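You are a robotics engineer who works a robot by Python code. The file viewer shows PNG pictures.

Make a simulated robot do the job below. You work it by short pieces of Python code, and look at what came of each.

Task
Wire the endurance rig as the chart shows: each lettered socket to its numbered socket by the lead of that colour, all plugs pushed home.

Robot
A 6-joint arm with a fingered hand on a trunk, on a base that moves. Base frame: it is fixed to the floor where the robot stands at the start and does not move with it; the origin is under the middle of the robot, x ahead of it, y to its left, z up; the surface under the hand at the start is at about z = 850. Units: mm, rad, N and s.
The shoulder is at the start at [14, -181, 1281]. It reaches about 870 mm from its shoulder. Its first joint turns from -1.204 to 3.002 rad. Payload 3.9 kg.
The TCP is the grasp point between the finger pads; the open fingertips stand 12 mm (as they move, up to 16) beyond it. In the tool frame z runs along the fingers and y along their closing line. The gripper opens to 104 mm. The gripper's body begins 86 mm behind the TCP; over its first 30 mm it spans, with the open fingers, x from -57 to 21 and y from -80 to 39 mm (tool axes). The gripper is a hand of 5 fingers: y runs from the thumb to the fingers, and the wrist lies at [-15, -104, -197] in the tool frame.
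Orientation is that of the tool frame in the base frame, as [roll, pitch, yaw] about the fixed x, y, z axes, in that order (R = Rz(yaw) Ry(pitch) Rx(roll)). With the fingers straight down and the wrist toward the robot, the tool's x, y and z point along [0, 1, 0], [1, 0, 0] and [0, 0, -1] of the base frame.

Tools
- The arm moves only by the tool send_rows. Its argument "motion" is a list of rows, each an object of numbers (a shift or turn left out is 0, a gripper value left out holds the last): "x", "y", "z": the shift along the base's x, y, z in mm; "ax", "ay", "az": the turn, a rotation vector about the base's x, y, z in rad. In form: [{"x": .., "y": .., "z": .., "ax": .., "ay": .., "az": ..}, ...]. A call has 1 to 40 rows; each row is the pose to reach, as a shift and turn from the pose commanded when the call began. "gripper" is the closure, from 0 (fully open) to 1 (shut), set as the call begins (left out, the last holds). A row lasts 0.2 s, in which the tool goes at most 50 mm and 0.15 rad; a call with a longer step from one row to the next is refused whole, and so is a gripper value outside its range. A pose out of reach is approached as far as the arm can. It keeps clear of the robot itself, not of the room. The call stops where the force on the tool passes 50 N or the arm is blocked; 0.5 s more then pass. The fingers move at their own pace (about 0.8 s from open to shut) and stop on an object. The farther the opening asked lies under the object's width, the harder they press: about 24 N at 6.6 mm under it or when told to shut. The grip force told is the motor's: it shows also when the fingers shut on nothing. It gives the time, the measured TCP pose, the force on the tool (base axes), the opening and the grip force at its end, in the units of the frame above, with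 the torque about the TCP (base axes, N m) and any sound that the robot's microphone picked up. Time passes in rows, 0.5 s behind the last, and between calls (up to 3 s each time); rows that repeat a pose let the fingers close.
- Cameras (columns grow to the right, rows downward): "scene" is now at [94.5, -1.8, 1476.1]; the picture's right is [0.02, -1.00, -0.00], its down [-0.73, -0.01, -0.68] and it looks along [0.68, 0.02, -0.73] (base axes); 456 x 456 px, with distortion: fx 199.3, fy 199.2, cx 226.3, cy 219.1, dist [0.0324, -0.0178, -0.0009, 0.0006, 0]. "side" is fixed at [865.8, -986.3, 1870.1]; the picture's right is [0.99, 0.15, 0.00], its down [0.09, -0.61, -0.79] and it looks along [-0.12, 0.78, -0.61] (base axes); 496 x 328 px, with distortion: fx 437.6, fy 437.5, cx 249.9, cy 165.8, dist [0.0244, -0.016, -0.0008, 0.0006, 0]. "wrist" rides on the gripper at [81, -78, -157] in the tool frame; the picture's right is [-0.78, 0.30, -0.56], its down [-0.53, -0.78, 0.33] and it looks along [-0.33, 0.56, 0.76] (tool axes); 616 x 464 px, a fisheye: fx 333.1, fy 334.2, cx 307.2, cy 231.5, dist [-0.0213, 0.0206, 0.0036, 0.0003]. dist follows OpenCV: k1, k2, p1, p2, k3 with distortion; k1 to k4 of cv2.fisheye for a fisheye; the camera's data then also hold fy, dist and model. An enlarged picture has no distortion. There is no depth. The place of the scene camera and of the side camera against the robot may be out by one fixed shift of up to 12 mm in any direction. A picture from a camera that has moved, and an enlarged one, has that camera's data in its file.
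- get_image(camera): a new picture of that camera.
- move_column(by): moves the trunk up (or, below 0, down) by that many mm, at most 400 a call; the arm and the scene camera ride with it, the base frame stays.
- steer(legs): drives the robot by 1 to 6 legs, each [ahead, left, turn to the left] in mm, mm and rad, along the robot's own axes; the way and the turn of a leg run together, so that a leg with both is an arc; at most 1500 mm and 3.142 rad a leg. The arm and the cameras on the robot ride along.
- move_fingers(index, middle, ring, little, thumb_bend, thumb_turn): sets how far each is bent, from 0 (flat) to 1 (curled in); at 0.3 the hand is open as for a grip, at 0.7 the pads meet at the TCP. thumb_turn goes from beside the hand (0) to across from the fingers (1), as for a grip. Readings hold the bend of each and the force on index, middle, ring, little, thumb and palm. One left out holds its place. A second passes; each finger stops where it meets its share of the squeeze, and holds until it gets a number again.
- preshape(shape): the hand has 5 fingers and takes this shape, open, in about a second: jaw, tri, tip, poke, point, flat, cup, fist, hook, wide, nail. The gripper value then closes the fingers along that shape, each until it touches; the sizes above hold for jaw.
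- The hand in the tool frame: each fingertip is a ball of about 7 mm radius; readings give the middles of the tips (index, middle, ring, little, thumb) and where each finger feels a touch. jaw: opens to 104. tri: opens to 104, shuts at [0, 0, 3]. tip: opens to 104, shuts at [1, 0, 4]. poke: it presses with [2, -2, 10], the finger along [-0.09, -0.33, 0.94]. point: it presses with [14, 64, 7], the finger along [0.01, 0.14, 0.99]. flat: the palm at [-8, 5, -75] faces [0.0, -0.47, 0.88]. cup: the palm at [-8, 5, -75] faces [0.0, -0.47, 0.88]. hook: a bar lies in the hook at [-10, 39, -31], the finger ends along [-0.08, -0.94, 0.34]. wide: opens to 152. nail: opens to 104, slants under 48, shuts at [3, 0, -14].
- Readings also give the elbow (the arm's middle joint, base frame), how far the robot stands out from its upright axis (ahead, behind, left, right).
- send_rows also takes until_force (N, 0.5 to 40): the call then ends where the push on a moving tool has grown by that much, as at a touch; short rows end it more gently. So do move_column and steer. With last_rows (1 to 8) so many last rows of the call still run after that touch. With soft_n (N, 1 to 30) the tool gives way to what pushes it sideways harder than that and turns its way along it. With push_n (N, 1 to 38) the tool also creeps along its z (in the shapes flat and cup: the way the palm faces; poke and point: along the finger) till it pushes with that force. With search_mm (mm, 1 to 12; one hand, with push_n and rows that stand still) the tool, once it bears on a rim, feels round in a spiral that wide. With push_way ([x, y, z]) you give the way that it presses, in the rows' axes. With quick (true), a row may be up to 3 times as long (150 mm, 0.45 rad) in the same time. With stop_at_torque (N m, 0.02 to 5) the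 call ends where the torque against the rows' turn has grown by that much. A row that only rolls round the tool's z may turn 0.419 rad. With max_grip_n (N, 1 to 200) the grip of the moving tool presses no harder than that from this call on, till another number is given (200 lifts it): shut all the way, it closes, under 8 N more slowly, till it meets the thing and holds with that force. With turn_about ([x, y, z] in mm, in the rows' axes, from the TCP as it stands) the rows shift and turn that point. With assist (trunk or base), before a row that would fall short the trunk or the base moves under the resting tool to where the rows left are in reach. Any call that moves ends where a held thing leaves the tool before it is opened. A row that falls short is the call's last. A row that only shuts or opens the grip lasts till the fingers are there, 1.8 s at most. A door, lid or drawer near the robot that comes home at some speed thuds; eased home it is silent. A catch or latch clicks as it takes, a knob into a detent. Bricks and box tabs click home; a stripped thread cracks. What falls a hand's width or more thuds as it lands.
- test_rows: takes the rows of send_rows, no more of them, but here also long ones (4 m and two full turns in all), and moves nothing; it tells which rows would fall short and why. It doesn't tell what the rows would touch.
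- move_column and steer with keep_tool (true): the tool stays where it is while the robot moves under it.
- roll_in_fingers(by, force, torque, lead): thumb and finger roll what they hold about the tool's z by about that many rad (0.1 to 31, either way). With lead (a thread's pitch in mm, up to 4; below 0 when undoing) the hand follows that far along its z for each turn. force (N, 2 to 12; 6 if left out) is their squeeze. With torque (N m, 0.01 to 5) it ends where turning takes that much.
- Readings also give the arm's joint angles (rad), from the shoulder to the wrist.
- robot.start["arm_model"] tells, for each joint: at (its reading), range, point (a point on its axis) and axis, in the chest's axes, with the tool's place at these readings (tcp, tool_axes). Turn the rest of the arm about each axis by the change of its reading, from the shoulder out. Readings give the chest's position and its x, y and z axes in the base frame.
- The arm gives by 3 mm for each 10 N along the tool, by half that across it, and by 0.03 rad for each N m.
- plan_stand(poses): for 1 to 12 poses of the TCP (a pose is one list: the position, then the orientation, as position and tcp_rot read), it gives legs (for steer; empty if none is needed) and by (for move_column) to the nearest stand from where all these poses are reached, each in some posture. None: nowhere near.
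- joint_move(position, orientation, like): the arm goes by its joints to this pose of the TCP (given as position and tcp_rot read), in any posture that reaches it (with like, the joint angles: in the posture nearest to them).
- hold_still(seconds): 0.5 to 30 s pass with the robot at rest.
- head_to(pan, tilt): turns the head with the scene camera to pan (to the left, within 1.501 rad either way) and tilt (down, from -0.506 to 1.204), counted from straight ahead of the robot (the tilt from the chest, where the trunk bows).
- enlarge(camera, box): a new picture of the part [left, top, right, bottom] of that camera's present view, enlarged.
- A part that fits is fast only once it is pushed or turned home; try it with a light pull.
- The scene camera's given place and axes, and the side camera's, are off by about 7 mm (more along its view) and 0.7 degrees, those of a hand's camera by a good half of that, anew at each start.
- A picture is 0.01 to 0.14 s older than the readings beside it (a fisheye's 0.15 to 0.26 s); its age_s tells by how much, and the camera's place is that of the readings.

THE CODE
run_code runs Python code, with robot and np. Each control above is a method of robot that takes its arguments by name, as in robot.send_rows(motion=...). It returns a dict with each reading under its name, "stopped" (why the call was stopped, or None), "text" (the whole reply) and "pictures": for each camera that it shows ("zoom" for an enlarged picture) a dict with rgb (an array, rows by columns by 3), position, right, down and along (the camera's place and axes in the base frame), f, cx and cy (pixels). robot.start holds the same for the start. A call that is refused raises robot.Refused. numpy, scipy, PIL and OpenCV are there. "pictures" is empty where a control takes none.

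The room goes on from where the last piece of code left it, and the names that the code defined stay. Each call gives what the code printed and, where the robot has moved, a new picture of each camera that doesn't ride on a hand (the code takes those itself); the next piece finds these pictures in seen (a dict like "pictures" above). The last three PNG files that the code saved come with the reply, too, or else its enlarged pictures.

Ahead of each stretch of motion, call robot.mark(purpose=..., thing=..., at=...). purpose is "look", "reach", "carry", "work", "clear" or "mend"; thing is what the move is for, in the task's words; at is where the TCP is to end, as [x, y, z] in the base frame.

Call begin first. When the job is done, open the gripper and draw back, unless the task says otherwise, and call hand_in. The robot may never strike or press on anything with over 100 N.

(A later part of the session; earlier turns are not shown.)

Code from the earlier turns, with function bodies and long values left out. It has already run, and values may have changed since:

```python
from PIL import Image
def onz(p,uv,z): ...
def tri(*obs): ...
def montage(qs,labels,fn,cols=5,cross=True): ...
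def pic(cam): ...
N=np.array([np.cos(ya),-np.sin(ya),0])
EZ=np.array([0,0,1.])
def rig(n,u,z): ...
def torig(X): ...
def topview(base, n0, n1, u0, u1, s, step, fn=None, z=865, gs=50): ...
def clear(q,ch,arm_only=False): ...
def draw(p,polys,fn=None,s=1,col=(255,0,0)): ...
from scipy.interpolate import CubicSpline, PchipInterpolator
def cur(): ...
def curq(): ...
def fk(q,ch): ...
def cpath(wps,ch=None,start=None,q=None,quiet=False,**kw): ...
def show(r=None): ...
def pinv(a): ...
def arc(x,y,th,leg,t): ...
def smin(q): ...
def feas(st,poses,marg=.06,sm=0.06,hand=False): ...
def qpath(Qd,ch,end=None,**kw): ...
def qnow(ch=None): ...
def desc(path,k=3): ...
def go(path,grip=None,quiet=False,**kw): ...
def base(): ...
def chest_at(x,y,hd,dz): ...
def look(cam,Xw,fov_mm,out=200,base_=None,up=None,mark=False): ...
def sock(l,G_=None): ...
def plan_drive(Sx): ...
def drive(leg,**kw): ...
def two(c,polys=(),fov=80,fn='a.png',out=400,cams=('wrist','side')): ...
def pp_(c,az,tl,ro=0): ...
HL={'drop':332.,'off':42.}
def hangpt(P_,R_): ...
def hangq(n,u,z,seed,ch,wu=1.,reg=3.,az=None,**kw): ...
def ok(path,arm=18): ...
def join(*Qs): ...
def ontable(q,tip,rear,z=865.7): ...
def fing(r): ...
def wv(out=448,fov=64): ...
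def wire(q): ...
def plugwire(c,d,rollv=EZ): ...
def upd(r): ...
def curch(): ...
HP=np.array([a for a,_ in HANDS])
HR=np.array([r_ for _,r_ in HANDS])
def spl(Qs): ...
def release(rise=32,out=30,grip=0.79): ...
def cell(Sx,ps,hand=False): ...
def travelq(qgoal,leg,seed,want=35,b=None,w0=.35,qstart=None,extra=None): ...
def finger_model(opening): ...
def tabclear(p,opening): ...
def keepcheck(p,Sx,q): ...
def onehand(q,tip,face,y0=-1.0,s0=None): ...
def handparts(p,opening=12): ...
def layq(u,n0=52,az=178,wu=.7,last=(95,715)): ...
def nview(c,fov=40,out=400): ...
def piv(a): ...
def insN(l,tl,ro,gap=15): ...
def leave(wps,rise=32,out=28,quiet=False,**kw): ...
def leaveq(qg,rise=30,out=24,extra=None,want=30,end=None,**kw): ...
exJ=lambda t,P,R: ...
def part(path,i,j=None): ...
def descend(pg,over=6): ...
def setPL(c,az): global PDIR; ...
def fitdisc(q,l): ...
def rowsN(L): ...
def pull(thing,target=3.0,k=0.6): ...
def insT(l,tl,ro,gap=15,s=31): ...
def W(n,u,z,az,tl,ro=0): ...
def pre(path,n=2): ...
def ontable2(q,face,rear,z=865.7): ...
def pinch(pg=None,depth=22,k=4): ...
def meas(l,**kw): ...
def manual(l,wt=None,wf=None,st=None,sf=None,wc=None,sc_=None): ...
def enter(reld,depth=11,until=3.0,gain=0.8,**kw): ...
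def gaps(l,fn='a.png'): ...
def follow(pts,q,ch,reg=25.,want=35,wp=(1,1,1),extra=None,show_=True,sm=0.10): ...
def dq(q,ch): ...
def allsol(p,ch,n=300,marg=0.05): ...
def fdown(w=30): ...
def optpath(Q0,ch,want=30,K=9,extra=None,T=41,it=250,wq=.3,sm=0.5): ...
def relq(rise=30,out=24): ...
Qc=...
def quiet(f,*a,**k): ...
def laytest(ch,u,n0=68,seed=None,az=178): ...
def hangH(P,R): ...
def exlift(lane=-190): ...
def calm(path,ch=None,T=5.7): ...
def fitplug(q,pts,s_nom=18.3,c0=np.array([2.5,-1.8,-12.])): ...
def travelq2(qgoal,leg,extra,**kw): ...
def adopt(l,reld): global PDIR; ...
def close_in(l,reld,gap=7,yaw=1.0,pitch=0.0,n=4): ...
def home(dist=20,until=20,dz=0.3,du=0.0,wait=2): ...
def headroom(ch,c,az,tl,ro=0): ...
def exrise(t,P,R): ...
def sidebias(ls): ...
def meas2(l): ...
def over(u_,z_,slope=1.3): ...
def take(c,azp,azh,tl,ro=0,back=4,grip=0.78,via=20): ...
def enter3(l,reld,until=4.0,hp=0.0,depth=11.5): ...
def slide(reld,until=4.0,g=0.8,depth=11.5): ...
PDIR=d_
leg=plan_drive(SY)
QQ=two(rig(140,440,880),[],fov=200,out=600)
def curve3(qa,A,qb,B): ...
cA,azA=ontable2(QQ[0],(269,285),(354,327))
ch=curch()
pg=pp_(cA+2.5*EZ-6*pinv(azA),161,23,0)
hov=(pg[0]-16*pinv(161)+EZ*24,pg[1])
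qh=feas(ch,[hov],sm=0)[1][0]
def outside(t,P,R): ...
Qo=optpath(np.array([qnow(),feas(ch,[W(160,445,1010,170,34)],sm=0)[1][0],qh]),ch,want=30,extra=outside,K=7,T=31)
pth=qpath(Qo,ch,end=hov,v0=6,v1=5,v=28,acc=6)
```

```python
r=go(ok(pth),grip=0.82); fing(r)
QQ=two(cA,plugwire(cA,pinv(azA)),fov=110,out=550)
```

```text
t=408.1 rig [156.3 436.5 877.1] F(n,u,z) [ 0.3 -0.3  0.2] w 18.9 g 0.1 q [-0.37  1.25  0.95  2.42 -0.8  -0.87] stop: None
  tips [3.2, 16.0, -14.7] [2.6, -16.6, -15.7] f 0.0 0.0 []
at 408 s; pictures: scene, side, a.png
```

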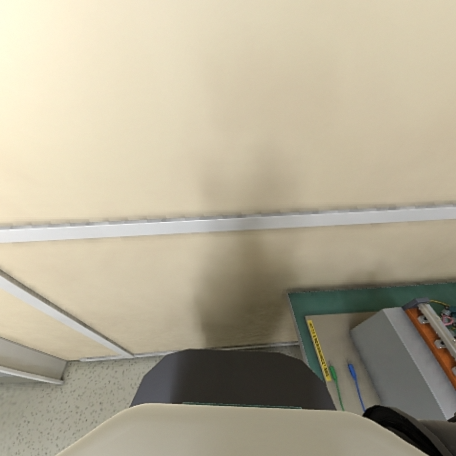

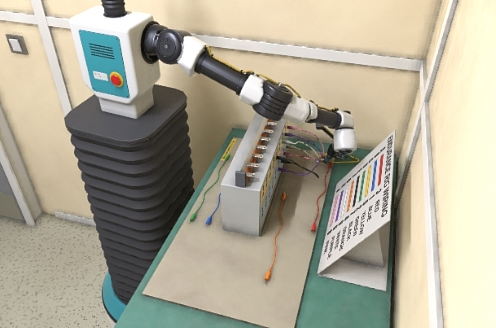

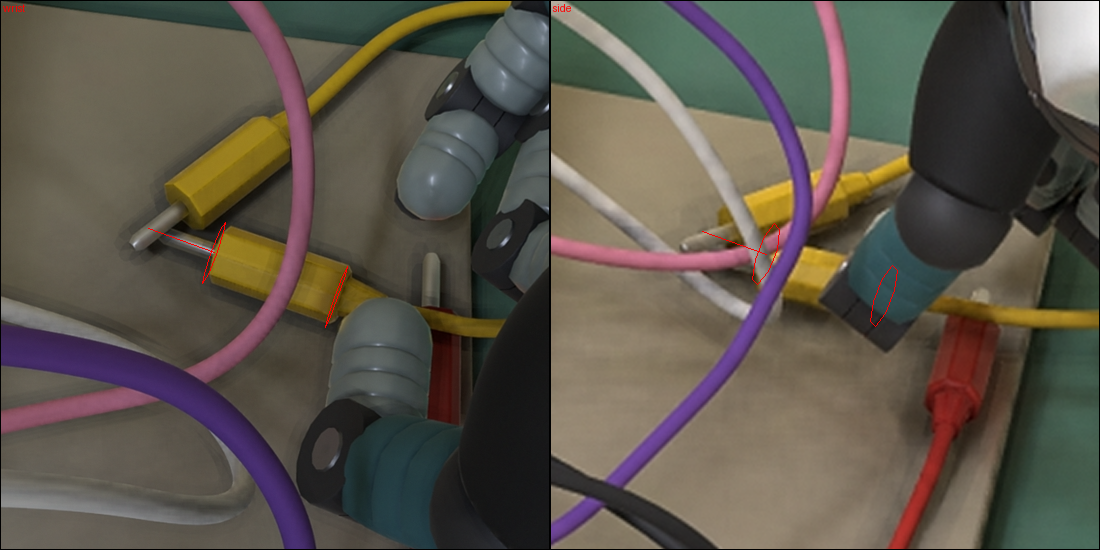

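```python
cA,azA=ontable2(QQ[0],(217,255),(340,298))
pg=pp_(cA+2.5*EZ-5.5*pinv(azA),161,23,0); pin_=pinv(161); y_=np.cross(-EZ,pin_); c0=cA-5.5*pinv(azA)
for uv in [(290,160),(272,118),(305,112),(200,228)]:
    X=onz(QQ[0],uv,866)-c0; print(uv,'along %.1f lateral %.1f'%(X@pin_,X@y_))
pth=ok(cpath([(pg[0]+EZ*19-4*pin_,pg[1]),(pg[0]+EZ*15,pg[1])],v=10,v0=5,v1=4)); go(pth,grip=0.81); r=pinch(pg)
QQ=two(cA,[],fov=80,out=450)
```

```text
len 26.1 centre [140.8 442.5 865.7] az 164.0
(290, 160) along 12.7 lateral 25.3
(272, 118) along 19.8 lateral 33.2
(305, 112) along 13.9 lateral 37.6
(200, 228) along 23.8 lateral 3.0
rows 3 arm 40 chart@0 | hand 34 table@2 | marg 0.44 j3@1 | smin 0.15@0 | dq 0.05 | err 0.000 | q [-0.42  1.25  1.02  2.41 -0.73 -0.84]
t=408.9 rig [141.6 442.5 872. ] F(n,u,z) [-0.4 -0.3 -0.4] w 20.7 g 0.0 q [-0.44  1.27  1.04  2.44 -0.7  -0.84] stop: None
t=410.8 rig [145.9 443.7 852.4] F(n,u,z) [ 0.1 -0.9  1.7] w 20.9 g 0.1 q [-0.29  1.16  0.93  2.28 -0.8  -0.85] stop: stopped in row 7: the force on the tool changed by as much as was asked; the commanded pose now lies on the row's line, as far along as the tool got
tip heights [866.61 866.19]
t=413.5 rig [145.4 443.2 852.7] F(n,u,z) [-0.4 -1.1  3.7] w 3.9 g 5.9 q [-0.28  1.16  0.92  2.28 -0.81 -0.85] stop: None
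  tips [3.8, 6.9, -13.2] [2.1, -14.4, -15.3] f 11.6 11.0 ['touch: [[2.8, 4.6, -12.2], -, -, -, [3.0, -7.9, -13.7]]']
at 416 s; pictures: scene, side, a.png
```

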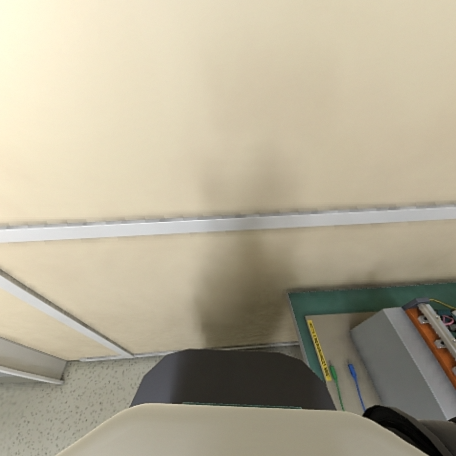

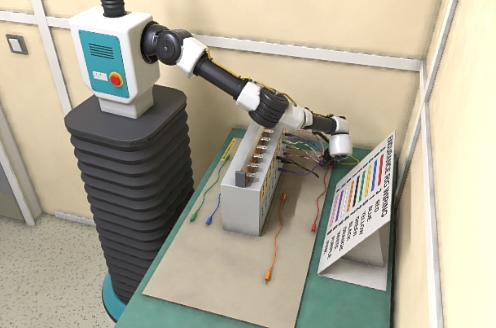

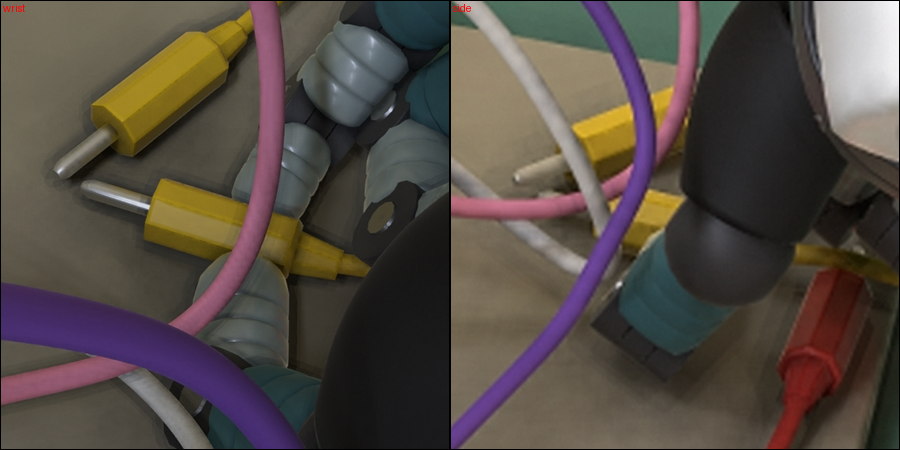

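```python
c_,a_=ontable(QQ[0],(82,187),(341,264)); setPL(c_,a_); ch=curch(); pp,R_=cur(); HL.update(drop=332.,off=28.)
Ql=cpath([(pp+EZ*12+N*1,R_),(pp+EZ*22+N*14,R_),W(180,446,888,163,17,0)],quiet=True,v=2,v0=2,v1=2)[2]; dq(Ql[-1],ch)
qtop=hangq(170,500,1050,Qc[3],ch,az=175)
def exY(t,P,R):
    hp,d,ex=hangH(P,R); el=np.degrees(np.arcsin(d[...,2])); tip=ex+d*51
    c=(np.minimum(np.maximum(148-tip[...,0],0),np.maximum(1020-tip[...,2],0)*.5)**2).sum(1)/30
    w=np.clip((hp[...,2]-760)/60,0,1)*np.clip((1040-hp[...,2])/30,0,1); c+=(w*np.maximum(185-hp[...,0],0)**2).sum(1)/200
    return c+(np.maximum(-15-el,0)**2+np.maximum(el-35,0)**2).sum(1)/60
Qu=optpath(np.array([Ql[-1],qtop]),ch,want=30,extra=exY,K=8)
for q in Qu[::12]: print(hangpt(*fk(q,ch))[0][0].round(0),end=' '); dq(q,ch)
```

```text
len 48.0 centre [141.5 441.5 865.7] az 166.2
PL [32.8 -5.1 -0.1] [ 0.92 -0.08  0.39] pinch from face 19.7 c [  1.9  -2.2 -13.4]
[180. 446. 888.] az  168 el  -6 z [-0.3  0.1 -1. ] [-0.32  1.26  0.96  2.26 -0.78 -0.82] (45, 'chart', 4) [0.14]
hang [ 167.  511. 1053.] tcp [ 116.  520. 1392.] az 170 el 24 [ 1.12  1.37  1.07  1.76 -1.93  0.3 ] (43, 'wall', 5) [0.09]
cost 66.5 124
[227. 436. 576.] [180. 446. 888.] az  168 el  -6 z [-0.3  0.1 -1. ] [-0.32  1.26  0.96  2.26 -0.78 -0.82] (45, 'chart', 4) [0.14]
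[227. 438. 599.] [178. 450. 918.] az  167 el   0 z [-0.4  0.1 -0.9] [-0.28  1.3   0.89  2.34 -0.91 -0.79] (43, 'chart', 4) [0.12]
[237. 427. 635.] [188. 443. 960.] az  163 el   8 z [-0.5  0.2 -0.9] [-0.26  1.35  0.77  2.49 -1.06 -0.77] (38, 'chart', 4) [0.1]
[226. 432. 660.] [177. 448. 992.] az  163 el  16 z [-0.6  0.2 -0.8] [-0.26  1.38  0.73  2.6  -1.17 -0.73] (40, 'chart', 4) [0.09]
[219. 430. 683.] [ 170.  447. 1022.] az  162 el  23 z [-0.7  0.3 -0.7] [-0.24  1.39  0.67  2.67 -1.3  -0.67] (39, 'chart', 4) [0.08]
[262. 381. 762.] [ 215.  403. 1103.] az  156 el  26 z [-0.7  0.4 -0.6] [-0.19  1.49  0.39  2.76 -1.51 -0.62] (37, 'wall', 4) [0.03]
[297. 316. 895.] [ 251.  342. 1230.] az  150 el  18 z [-0.6  0.3 -0.7] [-0.19  1.71  0.16  2.68 -1.7  -0.54] (25, 'wall', 4) [0.02]
[ 299.  290. 1024.] [ 256.  317. 1346.] az  145 el   4 z [-0.4  0.2 -0.9] [-0.19  1.94  0.13  2.46 -1.77 -0.43] (44, 'wall', 5) [0.05]
[ 289.  289. 1082.] [ 246.  318. 1406.] az  145 el   7 z [-0.4  0.3 -0.9] [-0.05  2.01  0.13  2.47 -1.8  -0.38] (55, 'wall', 5) [0.05]
[ 269.  332. 1048.] [ 222.  352. 1392.] az  161 el  28 z [-0.6  0.5 -0.6] [ 0.31  1.84  0.24  2.6  -1.83 -0.33] (35, 'wall', 4) [0.02]
[ 203.  453. 1028.] [ 154.  453. 1379.] az -172 el  35 z [-0.8  0.3 -0.4] [ 0.72  1.59  0.61  2.48 -1.83 -0.18] (30, 'wall', 4) [0.03]
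[ 155.  522. 1054.] [ 105.  516. 1399.] az -167 el  29 z [-0.8  0.2 -0.5] [ 0.99  1.43  0.89  2.2  -1.83 -0.01] (43, 'wall', 5) [0.08]
[ 165.  520. 1050.] [ 114.  520. 1396.] az -176 el  30 z [-0.8  0.2 -0.6] [ 1.08  1.39  0.91  2.01 -1.87  0.11] (44, 'wall', 5) [0.08]
[ 168.  512. 1049.] [ 118.  519. 1391.] az  173 el  26 z [-0.7  0.2 -0.6] [ 1.11  1.38  1.02  1.81 -1.92  0.26] (45, 'wall', 5) [0.09]
at 416 s; pictures: none, as the robot has not moved
```

```python
def f_el(lo=-12,hi=25): 
    def f(P_,R_): el=np.degrees(np.arcsin((R_@PDIR)[:,2])); return np.c_[np.maximum(lo-el,0),np.maximum(el-hi,0)]
    return f
Qf=follow([(182,452,925),(180,460,970),(168,470,1020),(145,480,1080),(128,487,1150),(120,490,1220),(112,488,1290),(100,480,1350),(85,470,1385)],Ql[-1],ch,reg=15,extra=f_el())
print(hangpt(*fk(Qf,ch))[0].round(0))
```

```text
[182. 452. 925.] az  173 el  -6 z [-0.3  0.  -1. ] [-0.33  1.35  0.98  2.28 -0.86 -0.81] (55, 'chart', 4) [0.12]
[180. 461. 969.] az  172 el   2 z [-0.4  0.1 -0.9] [-0.22  1.37  0.87  2.35 -1.06 -0.8 ] (52, 'chart', 4) [0.1]
[ 165.  475. 1015.] az  160 el  26 z [-0.7  0.4 -0.6] [-0.24  1.36  0.71  2.76 -1.19 -0.69] (41, 'chart', 4) [0.09]
[ 136.  489. 1073.] az  178 el  27 z [-0.7  0.3 -0.6] [-0.1   1.37  0.69  2.76 -1.43 -0.78] (48, 'chart', 4) [0.09]
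[ 113.  498. 1144.] az -165 el  26 z [-0.8  0.3 -0.5] [ 0.09  1.39  0.66  2.76 -1.66 -0.81] (63, 'wall', 5) [0.09]
[  99.  501. 1216.] az -153 el  26 z [-0.9  0.2 -0.5] [ 0.3   1.39  0.65  2.76 -1.81 -0.74] (52, 'wall', 5) [0.09]
[  90.  500. 1288.] az -145 el  26 z [-0.9  0.2 -0.4] [ 0.51  1.4   0.65  2.76 -1.91 -0.59] (48, 'wall', 5) [0.09]
[  84.  497. 1351.] az -141 el  27 z [-0.9  0.2 -0.3] [ 0.66  1.42  0.68  2.76 -1.92 -0.42] (47, 'wall', 5) [0.09]
[  76.  490. 1388.] az -138 el  27 z [-0.9  0.1 -0.3] [ 0.75  1.44  0.72  2.77 -1.93 -0.32] (51, 'wall', 5) [0.09]
[[ 230.  446.  612.]
 [ 230.  454.  649.]
 [ 213.  456.  674.]
 [ 187.  483.  730.]
 [ 163.  504.  801.]
 [ 148.  516.  872.]
 [ 136.  520.  943.]
 [ 129.  520. 1003.]
 [ 119.  515. 1041.]]
at 416 s; pictures: none, as the robot has not moved
```

```python
S1=(-530,-44,74); leg=plan_drive(S1); ch1=chest_at(*arc(*base(),leg,1),68)
qlay=hangq(62,115,900,np.array([.39,1.48,1.41,2.2,-1.91,.37]),ch1,az=170)
def exT(P,R):
    hp,d,ex=hangH(P,R); return np.c_[np.maximum(1062-hp[:,2],0),np.maximum(45-hp[:,0],0),np.maximum(np.degrees(np.arcsin(d[:,2]))-28,0)]
qT=travelq(qlay,leg,Qf[-1],want=45,w0=0.3,qstart=Qf[-1],extra=exT)
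for c in (ch,ch1): print(hangpt(*fk(qT,c))[0][0].round(0),end=' '); dq(qT,c)
Qs=spl(np.vstack([Ql[-1],Qf[:2],(Qf[1]+Qf[3])/2,Qf[3:6],(Qf[6]*.6+qT*.4),qT]))
pth=qpath(join(Ql,Qs),ch,v=30,acc=4,v0=5,v1=5)
for q in pth[2][::2]: print(hangpt(*fk(q,ch))[0][0].round(0),end=' '); dq(q,ch)
```

```text
leg [-286.725, -41.751, -0.157] gaps [28, 27, 26, 27, 30, 33, 38] ((-15, 'chart', 5, np.float64(0.6)), 26, 74)
hang [ 62. 115. 900.] tcp [  12.  117. 1249.] az 169 el 32 [ 0.36  1.49  1.34  2.29 -1.91  0.32] (142, 'wall', 4) [0.1]
travel q [ 0.82  1.5   1.28  2.41 -1.91  0.23] from [  -4.  493. 1405.] to [  13.  121. 1405.] ((44, 'wall', 5, np.float64(0.0)), 26, 74) [0.1]
[  44.  515. 1060.] [  -4.  498. 1403.] az -158 el  28 z [-0.8 -0.2 -0.6] [ 0.82  1.5   1.28  2.41 -1.91  0.23] (39, 'wall', 5) [0.1]
[  63.  130. 1062.] [  13.  121. 1405.] az -168 el  28 z [-0.8 -0.1 -0.6] [ 0.82  1.5   1.28  2.41 -1.91  0.23] (145, 'wall', 4) [0.1]
rows 29 arm 35 bar@0 | hand 17 table@0 | marg 0.10 j3@13 | smin 0.09@17 | dq 0.13 | err 0.000 | q [ 0.82  1.5   1.28  2.41 -1.91  0.23]
[194. 431. 535.] [145. 443. 853.] az  166 el  -0 z [-0.4  0.1 -0.9] [-0.28  1.16  0.93  2.28 -0.81 -0.85] (17, 'table', 5) [0.16]
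[199. 431. 550.] [150. 443. 868.] az  166 el  -0 z [-0.4  0.1 -0.9] [-0.33  1.21  0.95  2.34 -0.8  -0.84] (33, 'table', 5) [0.15]
[223. 434. 571.] [175. 445. 885.] az  167 el  -4 z [-0.3  0.1 -0.9] [-0.3   1.24  0.93  2.27 -0.81 -0.83] (42, 'chart', 4) [0.14]
[229. 447. 615.] [181. 452. 928.] az  173 el  -5 z [-0.3  0.  -1. ] [-0.32  1.35  0.98  2.28 -0.88 -0.81] (55, 'chart', 4) [0.11]
[224. 457. 657.] [173. 464. 980.] az  172 el   5 z [-0.5  0.1 -0.9] [-0.2   1.37  0.85  2.4  -1.11 -0.8 ] (51, 'chart', 4) [0.1]
[203. 471. 689.] [ 151.  480. 1022.] az  173 el  17 z [-0.6  0.2 -0.7] [-0.15  1.37  0.77  2.59 -1.27 -0.79] (49, 'chart', 4) [0.09]
[186. 483. 731.] [ 136.  489. 1074.] az  178 el  27 z [-0.7  0.3 -0.6] [-0.1   1.38  0.69  2.76 -1.43 -0.78] (49, 'chart', 4) [0.09]
[168. 500. 784.] [ 117.  496. 1128.] az -168 el  27 z [-0.8  0.3 -0.5] [ 0.05  1.38  0.67  2.76 -1.61 -0.8 ] (60, 'chart', 4) [0.09]
[153. 511. 840.] [ 104.  500. 1184.] az -158 el  26 z [-0.8  0.3 -0.5] [ 0.2   1.39  0.65  2.76 -1.76 -0.78] (56, 'wall', 5) [0.09]
[142. 520. 896.] [  94.  504. 1241.] az -150 el  26 z [-0.9  0.2 -0.4] [ 0.37  1.4   0.66  2.76 -1.84 -0.68] (47, 'wall', 5) [0.09]
[119. 528. 949.] [  73.  506. 1295.] az -145 el  28 z [-0.9  0.1 -0.4] [ 0.51  1.42  0.76  2.7  -1.89 -0.48] (36, 'wall', 5) [0.1]
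[ 92. 528. 999.] [  48.  505. 1346.] az -144 el  31 z [-0.9 -0.  -0.5] [ 0.65  1.44  0.92  2.61 -1.91 -0.23] (31, 'wall', 5) [0.11]
[  67.  523. 1037.] [  22.  502. 1383.] az -150 el  31 z [-0.8 -0.1 -0.5] [ 0.75  1.47  1.1   2.51 -1.91  0.01] (33, 'wall', 5) [0.11]
[  52.  518. 1054.] [   5.  499. 1398.] az -155 el  29 z [-0.8 -0.2 -0.6] [ 0.8   1.49  1.22  2.45 -1.91  0.16] (37, 'wall', 5) [0.1]
[  44.  515. 1060.] [  -4.  498. 1403.] az -158 el  28 z [-0.8 -0.2 -0.6] [ 0.82  1.5   1.28  2.41 -1.91  0.23] (39, 'wall', 5) [0.1]
at 416 s; pictures: none, as the robot has not moved
```

```python
robot.mark(purpose='carry',thing='yellow lead to socket 5',at=insT('5',28,3)[0].tolist())
pth=ok(pre(pth,3)); r=go(pth,grip=1.0,max_grip_n=200); fing(r)
H=hangpt(*fk(qnow(),curch()))[0][0]; print(H)
s=look('side',rig(90,470,1000),420,600); w=wv(600,80); w['rgb']=wire(w); montage([s,w],['s','w'],'a.png',2)
```

```text
t=423.1 rig [  -3.9  498.6 1402.9] F(n,u,z) [-0.1  0.1 -0.1] w 2.7 g 24.0 q [ 0.79  1.53  1.3   2.44 -1.88  0.21] stop: None
  tips [3.8, 6.9, -13.2] [1.5, -12.9, -14.6] f 23.5 23.4 ['touch: [[4.1, 3.4, -12.5], -, -, -, [3.9, -7.7, -15.0]]']
[  44.16  515.94 1059.81]
at 425 s; pictures: scene, side, a.png
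```

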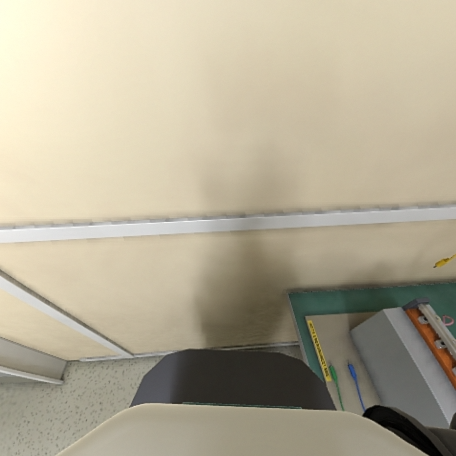

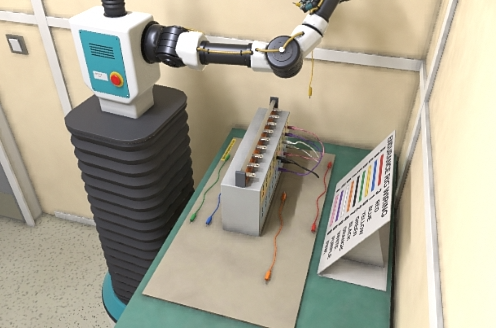

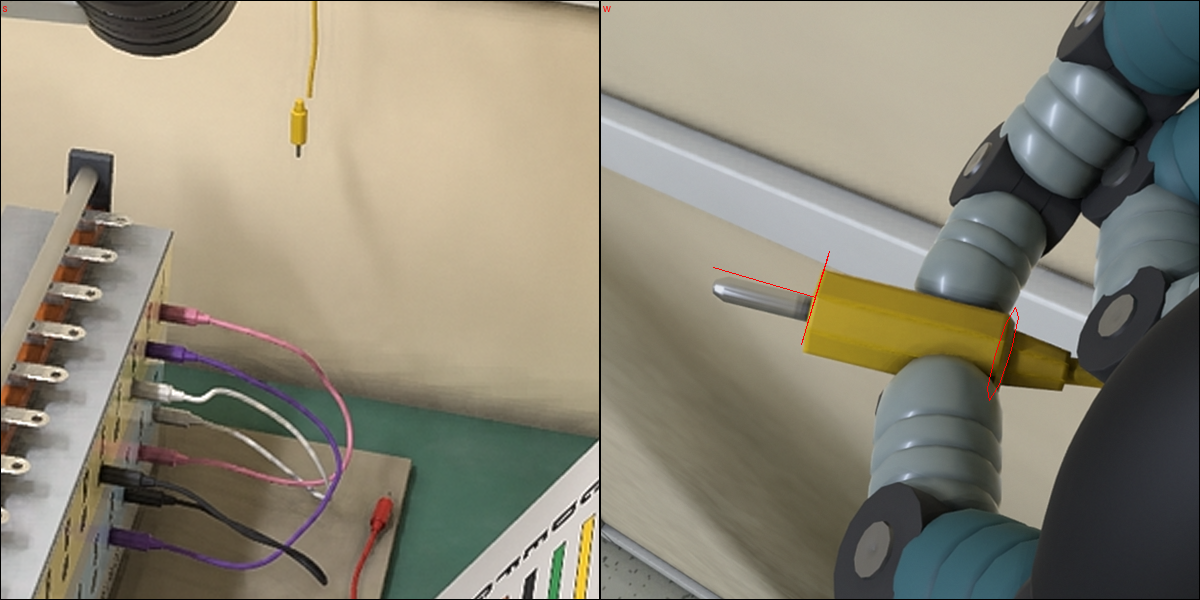

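```python
ims=[]
for i,dt in enumerate((5,0.5,0.8)):
    upd(robot.hold_still(seconds=dt)); b_=pic('side'); q=look('side',rig(*H)+EZ*30,240,300,b_); ims.append(q)
montage(ims,list('012'),'a.png',3)
```

```text
at 436 s; pictures: scene, side, a.png
```

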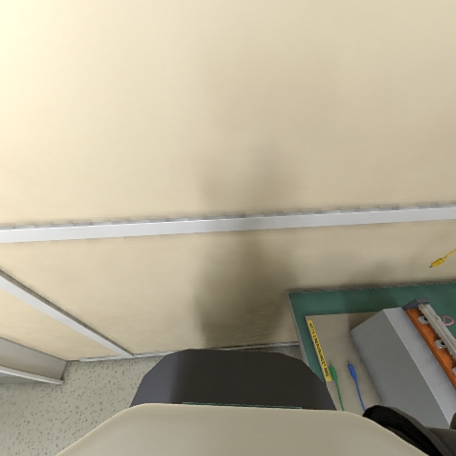

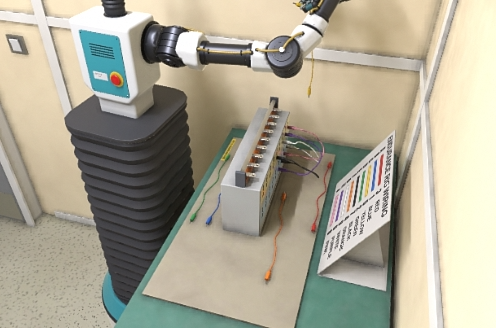

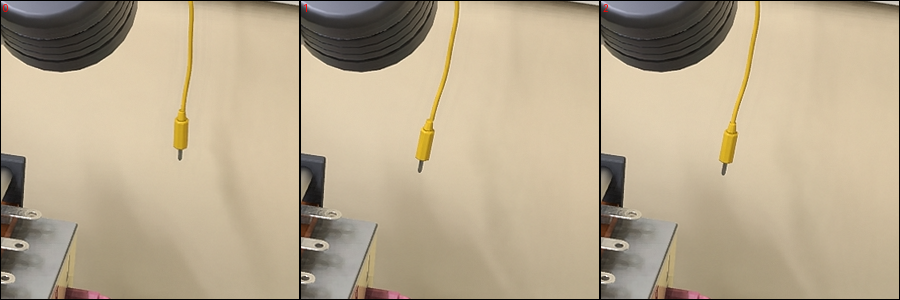

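```python
names=['drive','plan_drive','drivecheck','calm','hangq','hangpt','qpath','cpath','pre','go','still','take','pinch','meas','close_in','slide','home','pull','gaps','inspose','insT','relq','optpath','laytest','cell','headroom','setPL','W','pp_','stand','chest_at','upd','show','desc','ok','part','spl','solve','allsol']
names=['drive','plan_drive','drivecheck','calm','hangq','hangpt','hangH','qpath','cpath','pre','go','still','nudge','take','pinch','feas','trunkgap','look','two','zm','pic']
names=['measure','meas2','manual','topview','ontable','ontable2','plugwire','fitplug','inhand','adopt','handparts','handR','exlift','travelq','join','over','keepn','follow','optq','track','sideview','tri','onz','proj','smin','clear','dq','report']
names=['measure','meas2','manual','topview','ontable','ontable2','plugwire','draw','gapview','wv','sidebias','fing','tipsw','softsolve','resample']
show()
p=pic('side'); Image.fromarray(p['rgb']).resize((1240,820),Image.BICUBIC).save('a.png')
topview(p,-300,260,-250,560,1.3,None,'b.png',865,50)
leg=plan_drive(S1)
b=base()
for t in np.linspace(0,1,9):
    c=chest_at(*arc(*b,leg,t),68); P_,R_=fk(curq(),c); H,d=hangpt(P_,R_); print(round(t,2),torig(P_[0]).round(0),H[0].round(0),clear(curq(),c))
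```

```text
t=434.4 rig [  -3.5  498.7 1402.6] F(n,u,z) [ 0.6 -0.1  0.1] w 2.4 g 23.5 q [ 0.79  1.52  1.3   2.43 -1.89  0.21] stop: None
leg [-286.725, -41.751, -0.157] gaps [28, 27, 26, 27, 30, 33, 38] ((46, 'wall', 5, np.float64(0.0)), 26, 74)
0.0 [  -6.  491. 1406.] [  42.  509. 1063.] (46, 'wall', 5)
0.12 [  -1.  445. 1406.] [  48.  461. 1063.] (93, 'wall', 5)
0.25 [   4.  399. 1406.] [  53.  414. 1063.] (141, 'wall', 5)
0.38 [   7.  353. 1406.] [  56.  367. 1063.] (144, 'wall', 4)
0.5 [  10.  306. 1406.] [  59.  319. 1063.] (143, 'wall', 4)
0.62 [  11.  260. 1406.] [  61.  272. 1063.] (143, 'wall', 4)
0.75 [  12.  213. 1406.] [  62.  224. 1063.] (143, 'wall', 4)
0.88 [  11.  167. 1406.] [  62.  177. 1063.] (145, 'wall', 4)
1.0 [  10.  120. 1406.] [  61.  129. 1063.] (148, 'wall', 4)
at 438 s; pictures: a.png, b.png
```

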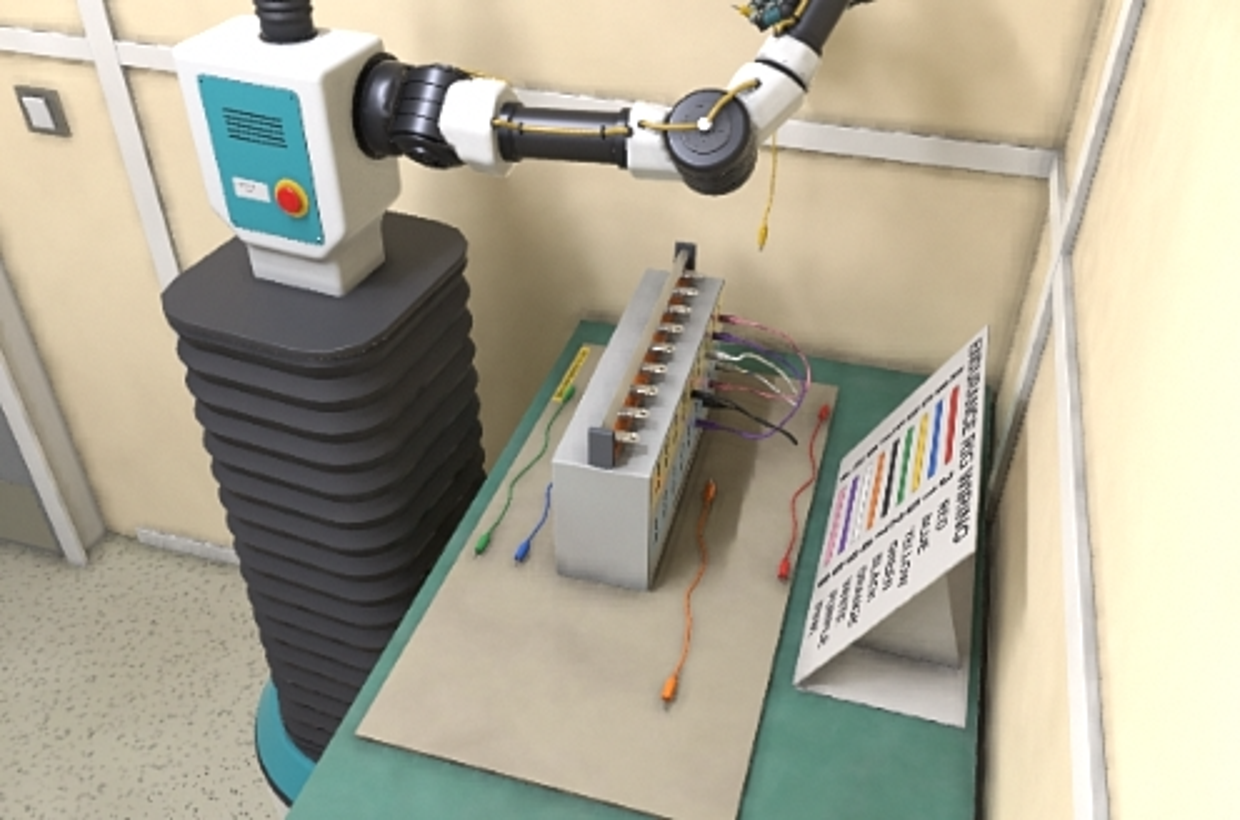

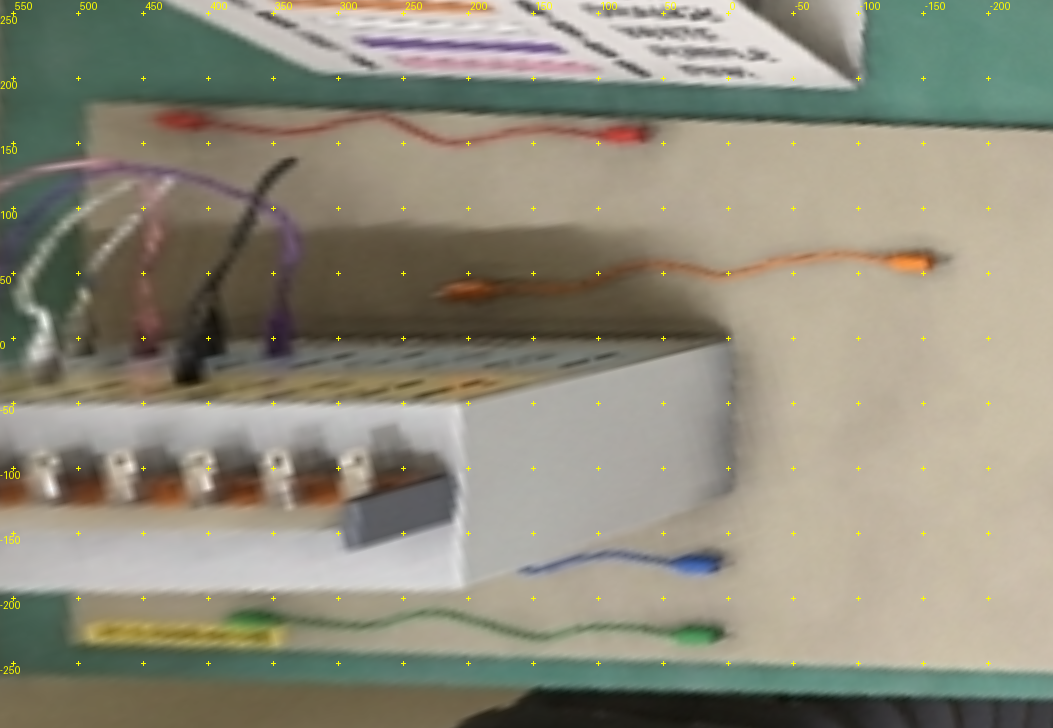

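```python
c=chest_at(*arc(*b,leg,1),68); robot.mark(purpose='carry',thing='yellow lead to socket 5',at=fk(curq(),c)[0][0].tolist())
r=drive(leg); fing(r)
p=pic('side'); Image.fromarray(p['rgb']).resize((1240,820),Image.BICUBIC).save('a.png')
print(hangpt(*fk(curq(),curch())))
```

```text
t=441.0 rig [  14.3  125.5 1405.1] F(n,u,z) [ 0.  -0.3 -0.8] w 1.9 g 23.9 q [ 0.79  1.52  1.3   2.43 -1.89  0.21] stop: None
stand [-528.  -48.] 74.3 gap [ 36. 101.]
  tips [3.8, 6.9, -13.2] [2.9, -13.2, -15.0] f 23.8 23.6 ['touch: [[3.9, 2.9, -13.1], -, -, -, [3.0, -7.6, -14.5]]']
(array([[  64.54,  135.27, 1062.15]]), array([[-0.88, -0.1 ,  0.46]]))
at 442 s; pictures: scene, side, a.png
```

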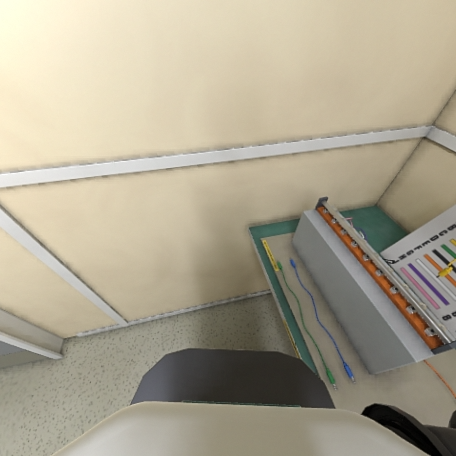

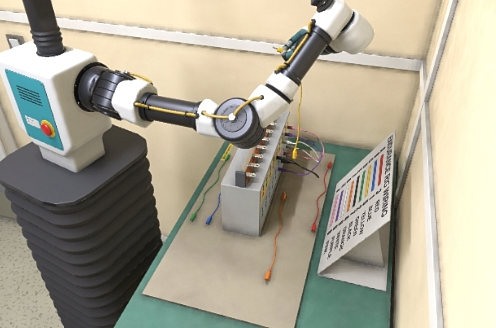

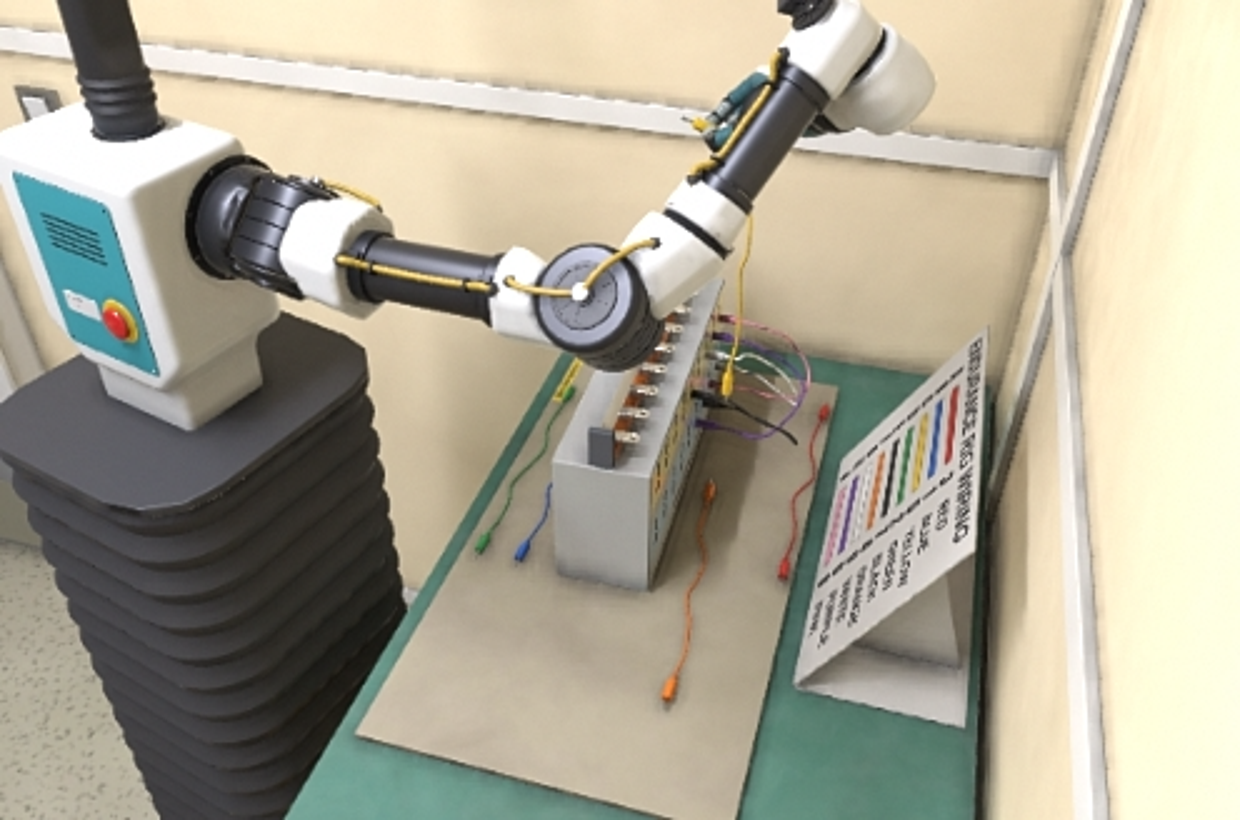

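```python
ch=curch(); q=curq(); QH=[q]
for n,u,z in ((60,118,960),(60,115,880),(68,115,850),(118,115,797),(143,115,738)):
    q=hangq(n,u,z,q if len(QH)>1 else qlay,ch,wu=1,az=178); QH.append(q)
def freetip(c0,fov=200):
    q=look('side',c0,fov,300); return q
ims=[]
for i in range(4):
    H,_=hangpt(*fk(curq(),curch())); q=look('side',rig(*H[0]),200,300); q['rgb']=np.array(draw(q,[rig(*H[0])])); ims.append(q['rgb'])
Image.fromarray(np.hstack(ims)).save('a.png')
```

```text
hang [ 61. 128. 959.] tcp [  13.  135. 1310.] az 163 el 35 [ 0.52  1.5   1.34  2.34 -1.92  0.53] (139, 'wall', 4) [0.1]
hang [ 60. 115. 880.] tcp [  11.  113. 1229.] az 174 el 33 [ 0.28  1.49  1.35  2.33 -1.91  0.22] (139, 'wall', 4) [0.1]
hang [ 68. 115. 850.] tcp [  19.  110. 1199.] az 177 el 32 [ 0.26  1.45  1.32  2.26 -1.9   0.12] (133, 'wall', 4) [0.12]
hang [118. 115. 797.] tcp [  66.  112. 1138.] az 177 el 24 [ 0.23  1.39  1.21  2.08 -1.78 -0.09] (109, 'wall', 4) [0.12]
hang [143. 115. 738.] tcp [  91.  113. 1073.] az 177 el 18 [ 0.19  1.31  1.15  1.94 -1.66 -0.24] (103, 'wall', 4) [0.13]
at 449 s; pictures: a.png
```

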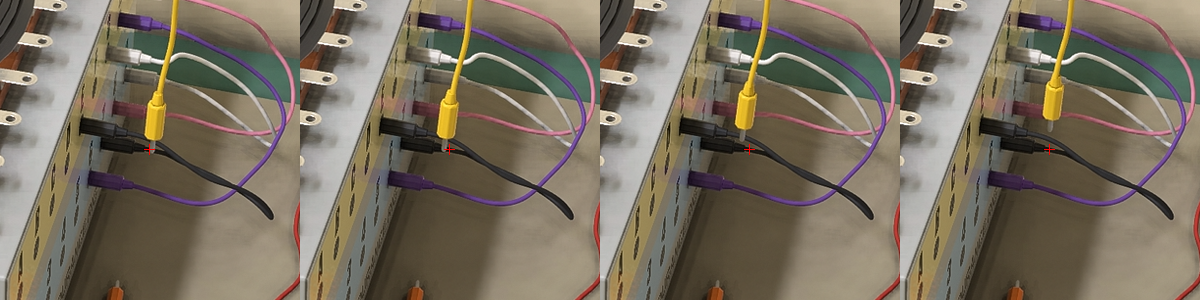

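```python
Qd=spl([QH[0],QH[2]]); pth=ok(calm(qpath(Qd,ch,v=30,acc=6,v0=4,v1=4))); 
for i in range(0,len(pth[2]),2): print(hangpt(pth[0][i:i+1],pth[1][i:i+1])[0][0].round(0),end=' ')
robot.mark(purpose='carry',thing='yellow lead to socket 5',at=pth[0][-1].tolist())
r=go(pth); fing(r)
ims=[]
for i in range(4):
    H,_=hangpt(*fk(curq(),curch())); q=look('side',rig(*H[0]),200,300); q['rgb']=np.array(draw(q,[rig(*H[0]),rig(H[0][0],H[0][1],860)])); ims.append(q['rgb'])
Image.fromarray(np.hstack(ims)).save('a.png'); print(H)
p=pic('wrist'); draw(p,[rig(*H[0])],'b.png')
```

```text
rows 11 arm 138 wall@6 | hand 138 wall@6 | marg 0.10 j4@10 | smin 0.09@0 | dq 0.08 | err 0.000 | q [ 0.28  1.49  1.35  2.33 -1.91  0.22]
rows 17 arm 138 wall@9 | hand 138 wall@9 | marg 0.10 j4@16 | smin 0.09@0 | dq 0.07 | err 0.000 | q [ 0.28  1.49  1.35  2.33 -1.91  0.22]
[  65.  135. 1062.] [  65.  136. 1059.] [  65.  138. 1045.] [  66.  140. 1013.] [ 66. 137. 966.] [ 64. 129. 921.] [ 61. 120. 893.] [ 60. 116. 882.] [ 60. 115. 880.] t=453.3 rig [   9.2  115.6 1225.9] F(n,u,z) [0.1 0.2 0.1] w 2.1 g 23.9 q [ 0.27  1.5   1.35  2.33 -1.9   0.22] stop: None
  tips [3.8, 6.9, -13.2] [2.2, -13.1, -14.6] f 24.3 24.2 ['touch: [[4.2, 3.2, -13.0], -, -, -, [2.9, -9.0, -14.2]]']
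[[ 58.33 117.81 876.21]]
at 454 s; pictures: scene, side, a.png, b.png
```

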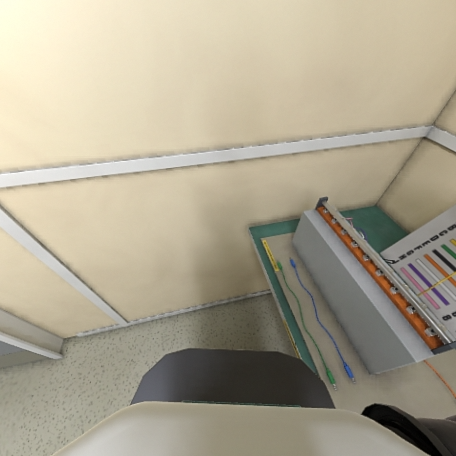

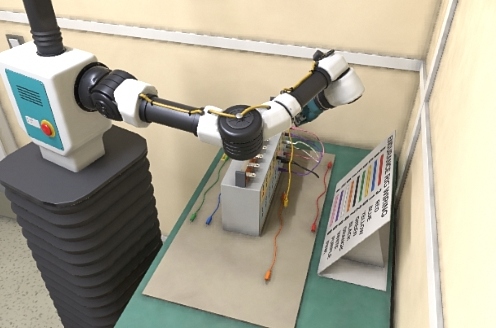

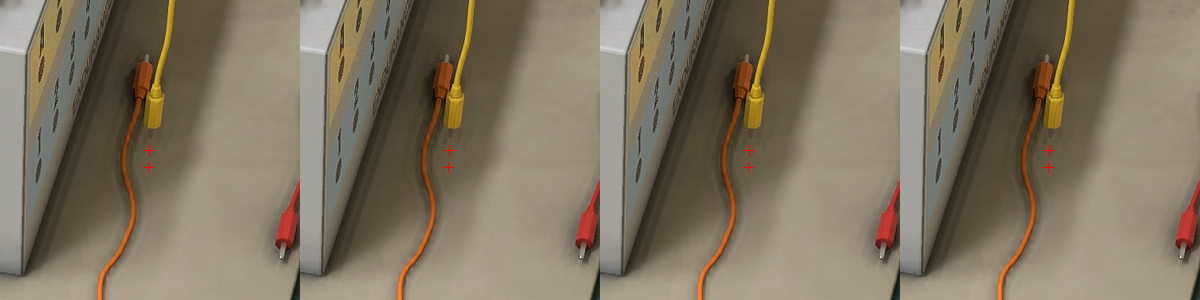

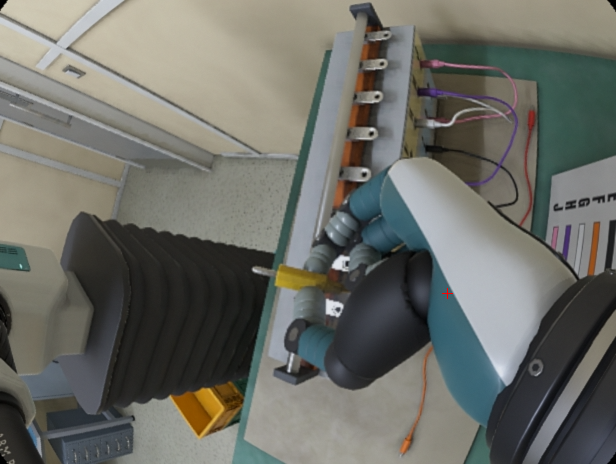

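```python
def plugclear(p,ls,opening=12):
    FP,FR=finger_model(opening); Pw=torig(p[0]+np.vstack([HP,FP])@p[1].T); rr=np.r_[HR,FR]; o={}
    for l in ls:
        s=torig(sock(l)); rad=np.hypot(Pw[:,1]-s[1],Pw[:,2]-s[2])
        d1=np.hypot(np.maximum(Pw[:,0]-26,0),np.maximum(rad-6.3,0))-rr; d2=np.hypot(np.maximum(Pw[:,0]-34,0),np.maximum(rad-3.5,0))-rr
        d=np.minimum(d1,d2); i=d.argmin(); o[l]=(round(float(d[i]),1),np.vstack([HP,FP])[i].round(0).tolist())
    return o
for tl in (20,23,26,28,31):
    for ro in (0,3,7):
        p=insT('5',tl,ro,gap=-14,s=33.7); print(tl,ro,plugclear(p,['E','6']),handparts(p)[0])
```

```text
20 0 {'E': (1.4, [-15.0, -30.0, -105.0]), '6': (4.3, [3.0, 33.0, -26.0])} ([85.0, -85.0, -166.0], np.float64(1.0))
20 3 {'E': (-1.2, [-15.0, -30.0, -105.0]), '6': (2.8, [3.0, 33.0, -26.0])} ([85.0, -85.0, -166.0], np.float64(3.9))
20 7 {'E': (-4.2, [-15.0, -30.0, -105.0]), '6': (1.1, [3.0, 33.0, -26.0])} ([85.0, -85.0, -166.0], np.float64(7.7))
23 0 {'E': (4.8, [5.0, 5.0, -80.0]), '6': (4.2, [3.0, 33.0, -26.0])} ([85.0, -85.0, -166.0], np.float64(9.0))
23 3 {'E': (2.6, [-15.0, -30.0, -105.0]), '6': (2.7, [3.0, 33.0, -26.0])} ([2.0, -36.0, -15.0], np.float64(10.2))
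23 7 {'E': (-0.1, [-15.0, -30.0, -105.0]), '6': (1.0, [3.0, 33.0, -26.0])} ([2.0, -36.0, -15.0], np.float64(10.2))
26 0 {'E': (7.4, [5.0, 5.0, -80.0]), '6': (4.0, [3.0, 33.0, -26.0])} ([2.0, -36.0, -15.0], np.float64(10.2))
26 3 {'E': (6.5, [-15.0, -30.0, -105.0]), '6': (2.6, [3.0, 33.0, -26.0])} ([2.0, -36.0, -15.0], np.float64(10.2))
26 7 {'E': (3.9, [-15.0, -30.0, -105.0]), '6': (1.0, [3.0, 33.0, -26.0])} ([2.0, -36.0, -15.0], np.float64(10.2))
28 0 {'E': (9.3, [5.0, 5.0, -80.0]), '6': (3.9, [3.0, 33.0, -26.0])} ([2.0, -36.0, -15.0], np.float64(10.2))
28 3 {'E': (9.1, [-15.0, -30.0, -105.0]), '6': (2.5, [3.0, 33.0, -26.0])} ([2.0, -36.0, -15.0], np.float64(10.2))
28 7 {'E': (6.7, [-15.0, -30.0, -105.0]), '6': (0.9, [3.0, 33.0, -26.0])} ([2.0, -36.0, -15.0], np.float64(10.2))
31 0 {'E': (12.4, [5.0, 5.0, -80.0]), '6': (3.8, [3.0, 33.0, -26.0])} ([2.0, -36.0, -15.0], np.float64(10.2))
31 3 {'E': (13.1, [-15.0, -30.0, -105.0]), '6': (2.4, [3.0, 33.0, -26.0])} ([2.0, -36.0, -15.0], np.float64(10.2))
31 7 {'E': (10.8, [-15.0, -30.0, -105.0]), '6': (0.8, [3.0, 33.0, -26.0])} ([2.0, -36.0, -15.0], np.float64(10.2))
at 454 s; pictures: none, as the robot has not moved
```

```python
QL=[curq()]+QH[3:]
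pth=ok(qpath(spl(QL),ch,v=20,acc=3,v0=4,v1=5))
robot.mark(purpose='carry',thing='yellow lead, free end laid on the mat',at=pth[0][-1].tolist())
r=go(pth); fing(r)
q=look('side',rig(95,120,880),260,600); Image.fromarray(q['rgb']).save('a.png')
p=pic('side'); topview(p,-20,260,-50,400,2,None,'b.png',865,50)
```

```text
rows 14 arm 103 wall@12 | hand 103 wall@12 | marg 0.10 j4@3 | smin 0.10@0 | dq 0.05 | err 0.000 | q [ 0.19  1.31  1.15  1.94 -1.66 -0.24]
Traceback (most recent call last):
  File "code280", line 2, in <module>
    pth=ok(qpath(spl(QL),ch,v=20,acc=3,v0=4,v1=5))
  File "code64", line 7, in ok
    if not good: raise RuntimeError('path not ok: clear %.0f smin %.2f err %.1f'%(c.min(),smin(Q).min(),e))
                 ^^^^^^^^^^^^^^^^^^^^^^^^^^^^^^^^^^^^^^^^^^^^^^^^^^^^^^^^^^^^^^^^^^^^^^^^^^^^^^^^^^^^^^^^^^
RuntimeError: path not ok: clear 104 smin 0.10 err 3.6
at 454 s; pictures: none, as the robot has not moved
```

```python
print(ch[0],curch()[0]); ch=curch(); q=curq(); QL=[q]
for n,u,z in ((68,115,848),(118,115,795),(143,115,736)):
    q=hangq(n,u,z,q,ch,wu=1,az=178); QL.append(q)
pth=ok(qpath(spl(QL),ch,v=20,acc=3,v0=4,v1=5)); print(torig(pth[0][0]),torig(cur()[0]))
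robot.mark(purpose='carry',thing='yellow lead, free end laid on the mat',at=pth[0][-1].tolist())
r=go(pth); fing(r)
q=look('side',rig(95,120,880),260,600); Image.fromarray(q['rgb']).save('a.png')
p=pic('side'); topview(p,-20,260,-50,400,2,None,'b.png',865,50)
```

```text
[ 220.41  -66.66 1346.36] [ 219.26  -63.55 1345.18]
hang [ 68. 115. 848.] tcp [  19.  110. 1196.] az 177 el 32 [ 0.25  1.46  1.32  2.27 -1.9   0.11] (134, 'wall', 4) [0.11]
hang [118. 115. 795.] tcp [  66.  112. 1135.] az 177 el 24 [ 0.21  1.4   1.21  2.08 -1.78 -0.1 ] (110, 'wall', 4) [0.11]
hang [143. 115. 736.] tcp [  91.  113. 1070.] az 177 el 18 [ 0.18  1.32  1.15  1.94 -1.65 -0.25] (104, 'wall', 4) [0.13]
rows 14 arm 104 wall@12 | hand 104 wall@12 | marg 0.11 j4@3 | smin 0.10@0 | dq 0.05 | err 0.000 | q [ 0.18  1.32  1.15  1.94 -1.65 -0.25]
[   9.16  115.63 1225.9 ] [   9.16  115.63 1225.9 ]
t=456.8 rig [  92.3  111.7 1069.9] F(n,u,z) [ 0.2  0.2 -0.2] w 2.1 g 24.0 q [ 0.19  1.31  1.14  1.93 -1.66 -0.26] stop: None
  tips [3.8, 6.9, -13.2] [2.2, -13.1, -14.6] f 24.4 24.6 ['touch: [[3.6, 2.8, -12.6], -, -, -, [2.7, -7.3, -13.2]]']
at 457 s; pictures: scene, side, a.png, b.png
```

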